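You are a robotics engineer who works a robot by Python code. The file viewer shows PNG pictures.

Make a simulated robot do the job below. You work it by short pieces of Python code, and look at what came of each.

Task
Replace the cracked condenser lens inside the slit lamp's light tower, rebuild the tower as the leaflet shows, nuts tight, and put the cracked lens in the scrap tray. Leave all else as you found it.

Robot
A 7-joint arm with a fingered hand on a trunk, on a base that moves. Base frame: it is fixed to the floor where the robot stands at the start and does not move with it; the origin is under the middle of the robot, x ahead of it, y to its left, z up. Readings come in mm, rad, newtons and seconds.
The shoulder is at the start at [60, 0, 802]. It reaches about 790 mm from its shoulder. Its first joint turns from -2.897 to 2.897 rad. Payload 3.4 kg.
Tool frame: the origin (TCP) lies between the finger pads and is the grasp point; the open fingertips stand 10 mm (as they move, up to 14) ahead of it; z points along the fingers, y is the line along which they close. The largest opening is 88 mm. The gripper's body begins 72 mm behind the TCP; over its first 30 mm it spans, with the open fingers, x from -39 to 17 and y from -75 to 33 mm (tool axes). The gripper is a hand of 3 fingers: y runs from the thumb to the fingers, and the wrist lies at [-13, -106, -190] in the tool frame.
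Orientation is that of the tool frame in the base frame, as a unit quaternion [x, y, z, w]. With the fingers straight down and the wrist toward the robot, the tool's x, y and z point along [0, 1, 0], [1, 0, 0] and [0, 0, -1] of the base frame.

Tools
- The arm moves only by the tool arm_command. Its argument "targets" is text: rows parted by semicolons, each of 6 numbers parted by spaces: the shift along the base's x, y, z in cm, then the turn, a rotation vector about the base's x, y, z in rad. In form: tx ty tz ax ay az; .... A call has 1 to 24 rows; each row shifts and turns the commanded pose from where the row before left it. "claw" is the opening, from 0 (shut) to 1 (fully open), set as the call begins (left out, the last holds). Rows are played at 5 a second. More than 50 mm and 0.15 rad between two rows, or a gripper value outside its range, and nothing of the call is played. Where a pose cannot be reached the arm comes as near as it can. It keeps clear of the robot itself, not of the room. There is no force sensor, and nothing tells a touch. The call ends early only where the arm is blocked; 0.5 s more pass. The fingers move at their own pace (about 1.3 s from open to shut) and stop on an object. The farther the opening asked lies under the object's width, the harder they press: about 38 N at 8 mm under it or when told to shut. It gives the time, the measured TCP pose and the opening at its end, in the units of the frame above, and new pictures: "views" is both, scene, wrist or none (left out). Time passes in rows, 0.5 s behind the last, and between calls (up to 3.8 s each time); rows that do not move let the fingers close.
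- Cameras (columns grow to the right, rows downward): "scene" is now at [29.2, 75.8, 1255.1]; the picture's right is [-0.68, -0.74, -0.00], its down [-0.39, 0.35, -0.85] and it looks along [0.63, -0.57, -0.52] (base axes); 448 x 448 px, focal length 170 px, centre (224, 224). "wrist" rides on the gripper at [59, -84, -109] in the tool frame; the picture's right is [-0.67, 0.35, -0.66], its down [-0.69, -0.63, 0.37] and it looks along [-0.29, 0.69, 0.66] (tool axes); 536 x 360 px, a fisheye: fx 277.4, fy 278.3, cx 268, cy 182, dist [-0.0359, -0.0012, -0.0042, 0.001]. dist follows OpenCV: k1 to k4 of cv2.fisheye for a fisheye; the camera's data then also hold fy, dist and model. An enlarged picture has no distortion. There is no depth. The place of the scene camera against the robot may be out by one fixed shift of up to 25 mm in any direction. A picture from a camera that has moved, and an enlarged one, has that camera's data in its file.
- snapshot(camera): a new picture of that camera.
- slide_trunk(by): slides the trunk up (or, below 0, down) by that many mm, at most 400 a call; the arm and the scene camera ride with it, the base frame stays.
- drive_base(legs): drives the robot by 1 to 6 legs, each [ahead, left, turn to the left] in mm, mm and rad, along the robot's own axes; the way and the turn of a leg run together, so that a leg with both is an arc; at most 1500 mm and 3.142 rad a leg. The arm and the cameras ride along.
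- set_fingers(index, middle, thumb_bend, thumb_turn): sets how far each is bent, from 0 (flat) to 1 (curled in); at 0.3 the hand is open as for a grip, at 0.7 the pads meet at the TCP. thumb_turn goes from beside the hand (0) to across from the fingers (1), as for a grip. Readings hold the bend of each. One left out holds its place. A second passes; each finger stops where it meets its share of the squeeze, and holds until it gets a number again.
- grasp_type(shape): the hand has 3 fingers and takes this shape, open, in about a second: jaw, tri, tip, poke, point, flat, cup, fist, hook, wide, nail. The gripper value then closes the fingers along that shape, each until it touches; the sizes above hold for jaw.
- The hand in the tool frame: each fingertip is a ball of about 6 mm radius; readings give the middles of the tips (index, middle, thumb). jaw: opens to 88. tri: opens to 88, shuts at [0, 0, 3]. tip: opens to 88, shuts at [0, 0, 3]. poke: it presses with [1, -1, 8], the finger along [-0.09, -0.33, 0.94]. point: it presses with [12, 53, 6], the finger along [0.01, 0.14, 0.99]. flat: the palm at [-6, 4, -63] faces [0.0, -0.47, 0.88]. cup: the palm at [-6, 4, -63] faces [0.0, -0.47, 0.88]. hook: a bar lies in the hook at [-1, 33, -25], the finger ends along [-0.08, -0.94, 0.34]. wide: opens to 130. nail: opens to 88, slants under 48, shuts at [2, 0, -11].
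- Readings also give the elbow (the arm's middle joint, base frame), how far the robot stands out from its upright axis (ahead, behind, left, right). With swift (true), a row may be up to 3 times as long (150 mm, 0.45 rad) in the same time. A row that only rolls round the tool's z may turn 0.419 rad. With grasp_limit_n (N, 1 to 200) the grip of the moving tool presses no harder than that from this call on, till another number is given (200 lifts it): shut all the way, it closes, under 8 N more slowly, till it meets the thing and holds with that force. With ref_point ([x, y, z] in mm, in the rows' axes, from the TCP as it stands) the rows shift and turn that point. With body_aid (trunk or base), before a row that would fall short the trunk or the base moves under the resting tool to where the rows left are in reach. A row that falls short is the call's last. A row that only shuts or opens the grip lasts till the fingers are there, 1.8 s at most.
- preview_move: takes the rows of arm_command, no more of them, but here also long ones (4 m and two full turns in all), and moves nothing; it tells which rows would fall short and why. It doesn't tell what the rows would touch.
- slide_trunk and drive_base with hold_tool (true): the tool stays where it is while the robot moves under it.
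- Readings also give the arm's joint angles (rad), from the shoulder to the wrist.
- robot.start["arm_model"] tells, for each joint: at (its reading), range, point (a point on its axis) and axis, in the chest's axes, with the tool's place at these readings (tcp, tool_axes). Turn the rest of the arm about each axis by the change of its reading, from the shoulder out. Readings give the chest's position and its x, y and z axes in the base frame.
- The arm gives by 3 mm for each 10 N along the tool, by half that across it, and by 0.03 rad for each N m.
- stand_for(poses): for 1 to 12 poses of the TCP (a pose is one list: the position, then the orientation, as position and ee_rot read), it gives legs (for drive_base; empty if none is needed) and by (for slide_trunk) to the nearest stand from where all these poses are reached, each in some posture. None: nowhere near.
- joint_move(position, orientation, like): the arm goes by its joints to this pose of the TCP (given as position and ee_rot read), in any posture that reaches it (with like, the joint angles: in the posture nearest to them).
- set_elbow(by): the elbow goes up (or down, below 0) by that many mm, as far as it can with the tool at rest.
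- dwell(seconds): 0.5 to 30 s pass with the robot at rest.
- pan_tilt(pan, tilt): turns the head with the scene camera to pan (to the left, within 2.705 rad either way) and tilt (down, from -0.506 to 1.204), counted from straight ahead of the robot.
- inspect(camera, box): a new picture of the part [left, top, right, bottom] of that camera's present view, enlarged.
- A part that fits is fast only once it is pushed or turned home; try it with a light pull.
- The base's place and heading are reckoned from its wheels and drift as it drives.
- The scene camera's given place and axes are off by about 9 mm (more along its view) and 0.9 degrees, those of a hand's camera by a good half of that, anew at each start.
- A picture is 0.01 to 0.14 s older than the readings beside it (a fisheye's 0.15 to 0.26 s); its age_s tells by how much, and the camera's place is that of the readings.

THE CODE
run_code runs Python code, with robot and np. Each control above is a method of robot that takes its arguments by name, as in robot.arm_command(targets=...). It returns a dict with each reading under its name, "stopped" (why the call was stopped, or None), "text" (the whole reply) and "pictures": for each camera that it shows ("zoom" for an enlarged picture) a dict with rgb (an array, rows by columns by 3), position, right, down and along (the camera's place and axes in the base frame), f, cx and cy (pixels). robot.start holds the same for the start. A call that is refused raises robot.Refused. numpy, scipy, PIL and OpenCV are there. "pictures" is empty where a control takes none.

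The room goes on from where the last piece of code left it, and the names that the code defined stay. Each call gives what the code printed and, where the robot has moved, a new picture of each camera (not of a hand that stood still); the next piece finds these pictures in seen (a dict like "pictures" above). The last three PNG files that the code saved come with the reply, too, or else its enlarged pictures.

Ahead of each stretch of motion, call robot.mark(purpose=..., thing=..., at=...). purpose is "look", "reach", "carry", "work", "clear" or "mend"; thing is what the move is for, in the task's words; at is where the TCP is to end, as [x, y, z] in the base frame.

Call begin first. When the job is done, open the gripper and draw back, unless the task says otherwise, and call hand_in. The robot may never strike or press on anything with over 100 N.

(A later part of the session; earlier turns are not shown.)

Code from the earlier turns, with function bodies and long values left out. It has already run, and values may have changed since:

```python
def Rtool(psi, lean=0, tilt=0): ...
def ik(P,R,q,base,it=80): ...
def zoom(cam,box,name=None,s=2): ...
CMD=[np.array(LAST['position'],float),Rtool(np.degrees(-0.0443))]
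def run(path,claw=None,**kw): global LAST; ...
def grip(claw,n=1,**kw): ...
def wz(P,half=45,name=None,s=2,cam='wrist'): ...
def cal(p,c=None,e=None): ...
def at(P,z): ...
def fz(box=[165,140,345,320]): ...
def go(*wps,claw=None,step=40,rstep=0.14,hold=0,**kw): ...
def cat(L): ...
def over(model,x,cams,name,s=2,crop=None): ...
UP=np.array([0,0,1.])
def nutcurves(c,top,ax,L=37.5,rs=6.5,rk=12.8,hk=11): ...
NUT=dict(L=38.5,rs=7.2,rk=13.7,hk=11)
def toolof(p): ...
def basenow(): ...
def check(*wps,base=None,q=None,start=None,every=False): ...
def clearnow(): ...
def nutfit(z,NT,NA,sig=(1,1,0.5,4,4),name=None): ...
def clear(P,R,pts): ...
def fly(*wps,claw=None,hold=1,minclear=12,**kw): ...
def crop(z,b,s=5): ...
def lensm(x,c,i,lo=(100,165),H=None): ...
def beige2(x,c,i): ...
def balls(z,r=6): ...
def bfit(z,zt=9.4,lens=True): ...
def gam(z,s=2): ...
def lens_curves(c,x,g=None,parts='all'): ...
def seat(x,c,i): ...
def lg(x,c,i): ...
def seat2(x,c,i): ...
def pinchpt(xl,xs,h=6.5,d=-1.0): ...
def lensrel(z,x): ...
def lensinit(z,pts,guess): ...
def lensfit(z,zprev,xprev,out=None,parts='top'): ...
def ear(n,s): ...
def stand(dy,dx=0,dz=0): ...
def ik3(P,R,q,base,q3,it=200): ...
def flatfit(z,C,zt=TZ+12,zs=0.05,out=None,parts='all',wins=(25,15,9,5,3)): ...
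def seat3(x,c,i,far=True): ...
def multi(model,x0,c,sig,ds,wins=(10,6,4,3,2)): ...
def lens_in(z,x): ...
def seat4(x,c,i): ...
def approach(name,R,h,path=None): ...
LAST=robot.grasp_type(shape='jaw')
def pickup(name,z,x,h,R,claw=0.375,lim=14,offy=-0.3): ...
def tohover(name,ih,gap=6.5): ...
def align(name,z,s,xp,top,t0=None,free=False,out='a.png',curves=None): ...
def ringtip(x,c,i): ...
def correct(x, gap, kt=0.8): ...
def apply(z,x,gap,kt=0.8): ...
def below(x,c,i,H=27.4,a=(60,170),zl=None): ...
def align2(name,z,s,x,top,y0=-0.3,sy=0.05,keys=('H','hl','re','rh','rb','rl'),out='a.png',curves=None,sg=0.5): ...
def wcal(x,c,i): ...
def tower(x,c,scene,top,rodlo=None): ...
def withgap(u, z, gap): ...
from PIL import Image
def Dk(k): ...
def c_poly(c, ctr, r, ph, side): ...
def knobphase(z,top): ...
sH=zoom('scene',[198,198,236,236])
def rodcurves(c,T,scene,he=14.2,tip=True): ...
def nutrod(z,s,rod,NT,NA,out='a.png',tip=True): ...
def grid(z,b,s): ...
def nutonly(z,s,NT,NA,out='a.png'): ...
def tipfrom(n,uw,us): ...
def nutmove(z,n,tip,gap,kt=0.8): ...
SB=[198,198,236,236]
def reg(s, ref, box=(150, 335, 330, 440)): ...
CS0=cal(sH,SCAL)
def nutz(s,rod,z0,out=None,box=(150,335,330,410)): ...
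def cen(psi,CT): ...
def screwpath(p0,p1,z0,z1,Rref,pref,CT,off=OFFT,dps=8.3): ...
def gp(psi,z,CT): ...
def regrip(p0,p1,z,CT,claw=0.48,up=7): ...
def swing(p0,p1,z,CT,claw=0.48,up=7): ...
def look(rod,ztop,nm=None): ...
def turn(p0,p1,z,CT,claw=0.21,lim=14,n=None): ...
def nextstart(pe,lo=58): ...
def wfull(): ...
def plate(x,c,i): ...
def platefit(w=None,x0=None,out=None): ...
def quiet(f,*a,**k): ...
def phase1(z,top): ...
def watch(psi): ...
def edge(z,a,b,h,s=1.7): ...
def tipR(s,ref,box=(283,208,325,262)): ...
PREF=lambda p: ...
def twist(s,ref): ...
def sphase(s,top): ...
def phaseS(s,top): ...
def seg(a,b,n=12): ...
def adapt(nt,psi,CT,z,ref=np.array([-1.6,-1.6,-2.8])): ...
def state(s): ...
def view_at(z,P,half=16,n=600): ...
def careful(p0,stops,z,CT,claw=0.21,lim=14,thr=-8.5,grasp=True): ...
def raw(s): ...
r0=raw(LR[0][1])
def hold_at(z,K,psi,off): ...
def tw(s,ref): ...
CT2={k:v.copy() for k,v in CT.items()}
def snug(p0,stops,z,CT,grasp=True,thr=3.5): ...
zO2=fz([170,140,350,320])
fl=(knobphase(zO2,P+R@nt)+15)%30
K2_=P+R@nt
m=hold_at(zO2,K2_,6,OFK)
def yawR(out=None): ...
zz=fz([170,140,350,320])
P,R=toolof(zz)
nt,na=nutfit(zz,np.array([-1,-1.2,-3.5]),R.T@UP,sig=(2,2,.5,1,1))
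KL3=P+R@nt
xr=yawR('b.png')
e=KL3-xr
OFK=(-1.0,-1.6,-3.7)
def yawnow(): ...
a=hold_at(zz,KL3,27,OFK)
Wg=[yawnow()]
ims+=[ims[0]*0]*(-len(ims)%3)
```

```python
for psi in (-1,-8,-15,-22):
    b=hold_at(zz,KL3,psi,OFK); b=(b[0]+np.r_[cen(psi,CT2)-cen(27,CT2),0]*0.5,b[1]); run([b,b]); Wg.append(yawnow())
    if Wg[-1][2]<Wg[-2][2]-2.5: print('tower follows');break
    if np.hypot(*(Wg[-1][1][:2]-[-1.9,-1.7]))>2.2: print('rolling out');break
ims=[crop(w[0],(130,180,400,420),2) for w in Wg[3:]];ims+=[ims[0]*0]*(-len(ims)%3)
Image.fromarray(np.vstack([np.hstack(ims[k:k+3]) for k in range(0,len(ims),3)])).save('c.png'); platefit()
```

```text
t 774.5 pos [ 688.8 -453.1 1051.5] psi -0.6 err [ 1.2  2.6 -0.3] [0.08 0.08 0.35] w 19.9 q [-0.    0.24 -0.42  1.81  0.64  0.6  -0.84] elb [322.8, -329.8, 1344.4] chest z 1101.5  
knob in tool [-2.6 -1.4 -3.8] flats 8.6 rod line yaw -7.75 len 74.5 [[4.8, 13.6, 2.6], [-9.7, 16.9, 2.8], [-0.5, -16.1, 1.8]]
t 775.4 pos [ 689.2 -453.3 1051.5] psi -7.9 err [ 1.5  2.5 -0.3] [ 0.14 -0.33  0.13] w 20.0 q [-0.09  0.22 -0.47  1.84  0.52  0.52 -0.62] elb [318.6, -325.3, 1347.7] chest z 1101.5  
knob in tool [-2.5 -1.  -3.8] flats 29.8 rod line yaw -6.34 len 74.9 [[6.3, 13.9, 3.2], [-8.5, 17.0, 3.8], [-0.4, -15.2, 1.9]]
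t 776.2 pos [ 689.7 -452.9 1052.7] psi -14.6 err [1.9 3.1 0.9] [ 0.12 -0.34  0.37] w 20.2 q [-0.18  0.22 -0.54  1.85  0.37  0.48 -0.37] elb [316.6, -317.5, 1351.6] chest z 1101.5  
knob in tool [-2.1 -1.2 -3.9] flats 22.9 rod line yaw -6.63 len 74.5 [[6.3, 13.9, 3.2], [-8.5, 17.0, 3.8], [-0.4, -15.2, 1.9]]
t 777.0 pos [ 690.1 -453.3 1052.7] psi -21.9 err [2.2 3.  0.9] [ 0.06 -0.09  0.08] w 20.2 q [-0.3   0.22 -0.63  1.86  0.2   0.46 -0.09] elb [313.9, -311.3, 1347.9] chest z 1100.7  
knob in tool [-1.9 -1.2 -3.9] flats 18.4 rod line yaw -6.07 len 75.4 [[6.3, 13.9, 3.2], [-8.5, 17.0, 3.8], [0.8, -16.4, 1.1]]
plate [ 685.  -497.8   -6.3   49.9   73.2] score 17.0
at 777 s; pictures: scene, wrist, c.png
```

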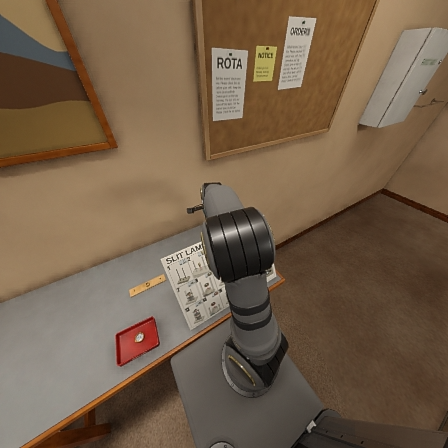

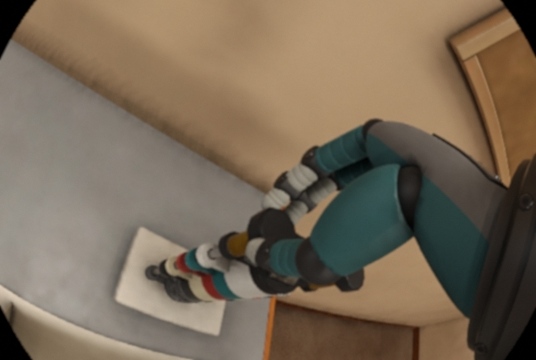

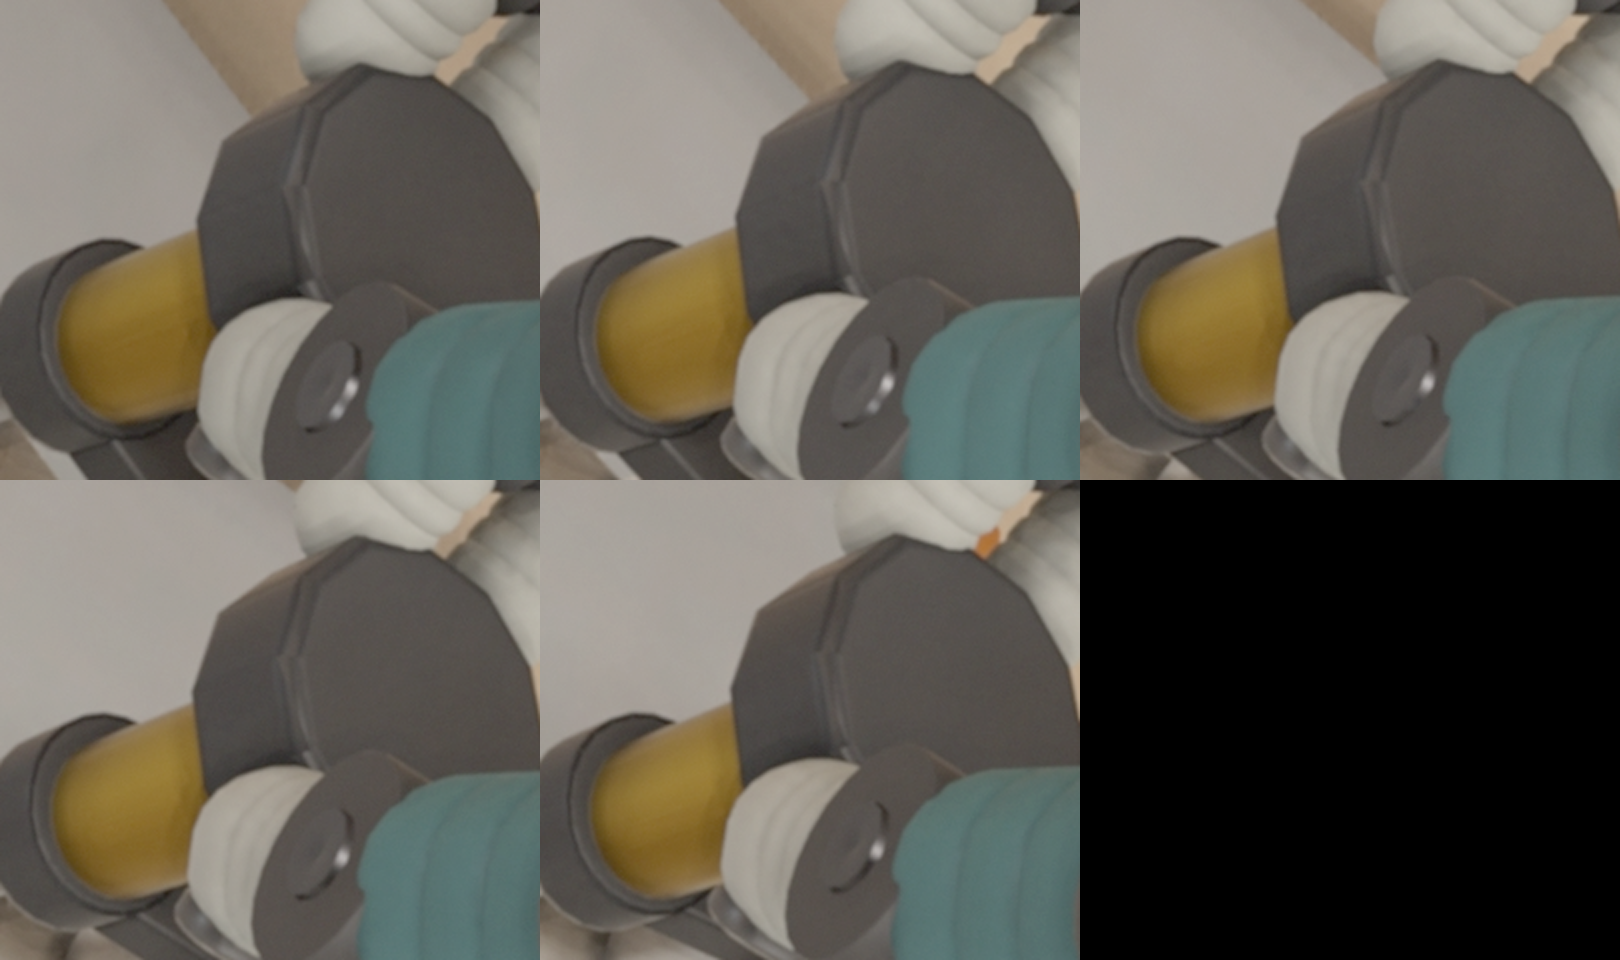

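```python
cam=CS0['position']; print(cam)
def sight(pts):
    los=[seg(cam,[686,-494+d,1020],40) for d in(-50,0,50)]
    arm=np.vstack([seg(pts[1],pts[3],15),seg(pts[3],pts[5],15)])
    return min(np.linalg.norm(l[:,None]-arm[None],axis=2).min() for l in los)-55
for Pe,psi in (([660,-400,1170],-22),([650,-300,1170],-40),([660,-250,1150],-50),([650,-200,1150],-55),([660,-150,1120],-55),([640,-500,1190],20)):
    q=quiet(check,(at(CMD[0],1100),CMD[1]),(Pe,Rtool(psi)));q,e,pts=ik(np.array(Pe,float),Rtool(psi),q,basenow())
    print(Pe,psi,'sight',round(sight(pts)),{k:round(v) for k,v in clear(np.array(Pe,float),Rtool(psi),pts).items()},pts[3].round())
```

```text
[ 201.81020021 -211.51666176 1535.90792806]
[660, -400, 1170] -22 sight -36 {'upper': 243, 'fore': 231, 'wrist': 164, 'cam': 183, 'palm': 174, 'fing': 89} [ 248. -327. 1363.]
[650, -300, 1170] -40 sight -51 {'upper': 243, 'fore': 231, 'wrist': 161, 'cam': 188, 'palm': 166, 'fing': 84} [ 256. -312. 1362.]
[660, -250, 1150] -50 sight -18 {'upper': 243, 'fore': 214, 'wrist': 144, 'cam': 193, 'palm': 151, 'fing': 76} [ 286. -277. 1355.]
[650, -200, 1150] -55 sight 2 {'upper': 243, 'fore': 225, 'wrist': 148, 'cam': 216, 'palm': 143, 'fing': 87} [ 297. -255. 1349.]
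[660, -150, 1120] -55 sight 29 {'upper': 243, 'fore': 215, 'wrist': 145, 'cam': 231, 'palm': 132, 'fing': 114} [ 316. -221. 1332.]
[640, -500, 1190] 20 sight -4 {'upper': 243, 'fore': 249, 'wrist': 182, 'cam': 201, 'palm': 187, 'fing': 100} [ 312. -342. 1349.]
at 777 s; pictures: none, as the robot has not moved
```

```python
robot.mark(purpose='clear',thing='slit lamp tower',at=[665,-160,1130])
grip(0.5,n=3,grasp_limit_n=200)
go((at(CMD[0],1085),CMD[1],14))
fly((at(CMD[0],1125),CMD[1]),([665,-160,1135],Rtool(-55)),claw=1.0,rad=40)
sF=zoom('scene',SB); 
Image.fromarray(np.hstack([crop(s,(70,110,400,448),2.4) for s in (sH,sF)])).save('a.png')
print((raw(sF)-r0).round(2)); state(sF)
zoom('scene',[105,255,185,375],'b.png',2)
zt_=wz(np.array([684,-495,950.]),60,'c.png',1.8)
```

```text
t 778.7 pos [ 688.1 -455.2 1050.7] psi -22.3 err [ 0.2  1.1 -1.1] [-0.06  0.1  -0.27] w 44.3 q [-0.31  0.22 -0.64  1.86  0.19  0.47 -0.08] elb [313.9, -311.3, 1347.9] chest z 1101.1  
t 779.9 pos [ 688.9 -457.  1084.8] psi -22.3 err [ 1.  -0.7 -0.2] [-0.16  0.03 -0.27] w 44.3 q [-0.33  0.18 -0.66  1.79  0.14  0.56 -0.03] elb [309.7, -309.9, 1353.1] chest z 1101.1  
path 10 {'upper': 243, 'fore': 170, 'wrist': 119, 'cam': 132, 'palm': 133, 'fing': 73, 'reach': 99}
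t 783.2 pos [ 667.2 -159.7 1135.9] psi -55.1 err [2.2 0.3 0.9] [ 0.14 -0.07 -0.09] w 82.5 q [-0.96  0.37 -0.47  1.37 -0.48  1.37  1.53] elb [319.4, -224.3, 1331.0] chest z 1100.4  
[ 4.62 -0.59  6.73  9.9 ]
left lower ears [ 4.33 -2.29] right lower ears [6.73 2.04] mirror [3.39 1.46] right ear [4.45 3.22] left ear [ 2.71 -0.27]
at 783 s; pictures: scene, wrist, a.png, b.png, c.png
```

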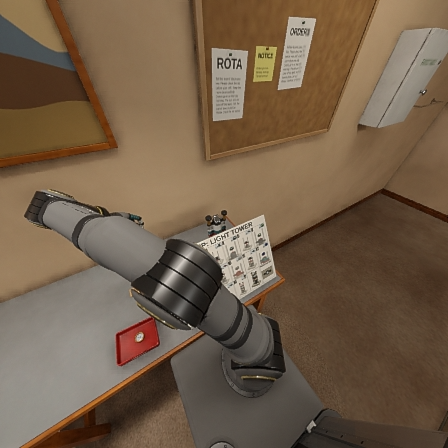

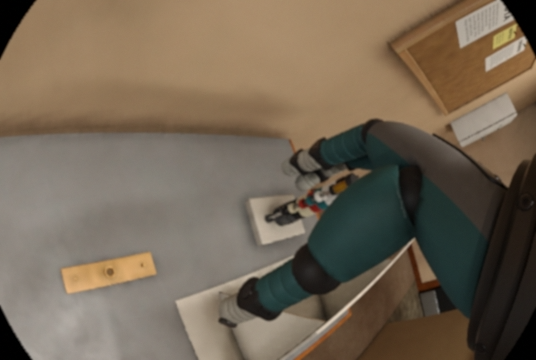

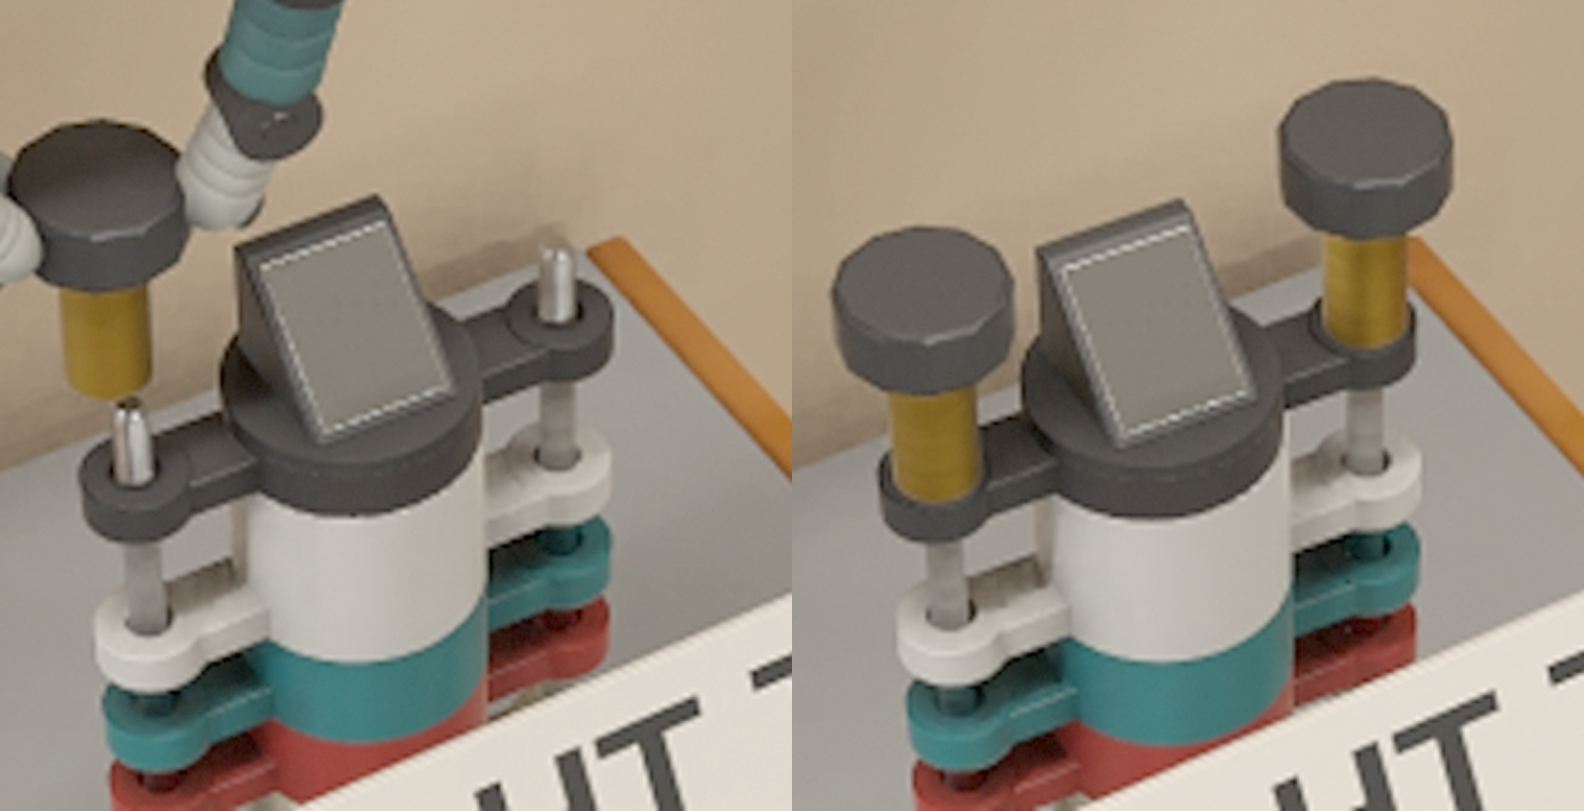

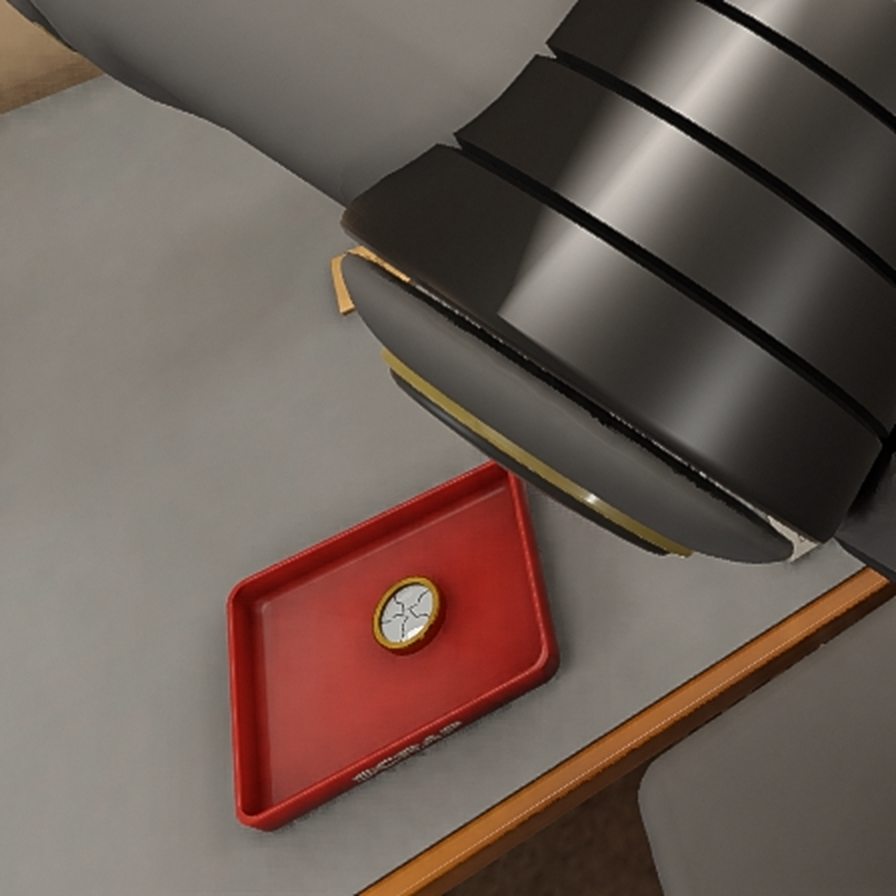

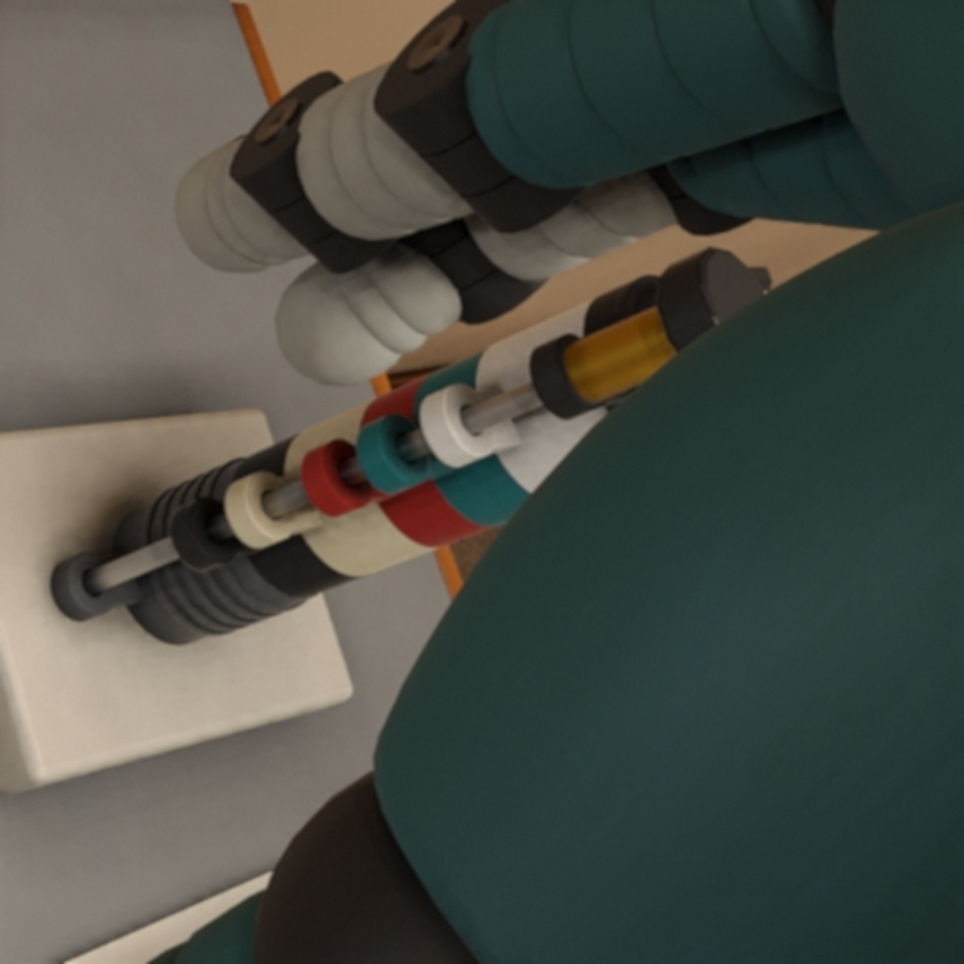

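```python
zoom('scene',[222,240,282,300],'a.png',2.4); print(LAST['position'],{k:round(v) for k,v in clearnow().items()})
```

```text
[667.2, -159.7, 1135.9] {'upper': 244, 'fore': 221, 'wrist': 155, 'cam': 237, 'palm': 146, 'fing': 116}
at 783 s; pictures: a.png
```

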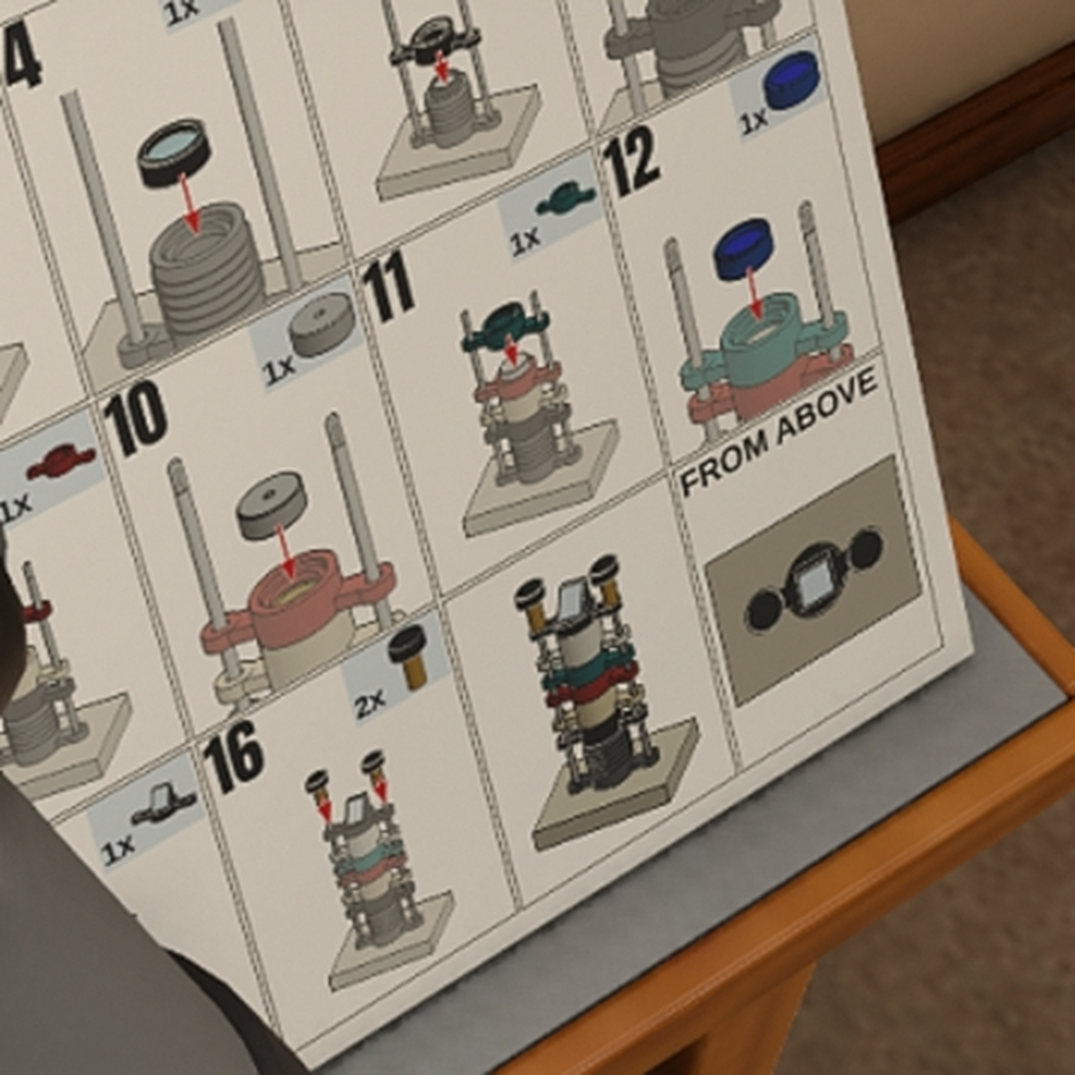

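Request:
hand_in()

```text
Handed in.
```

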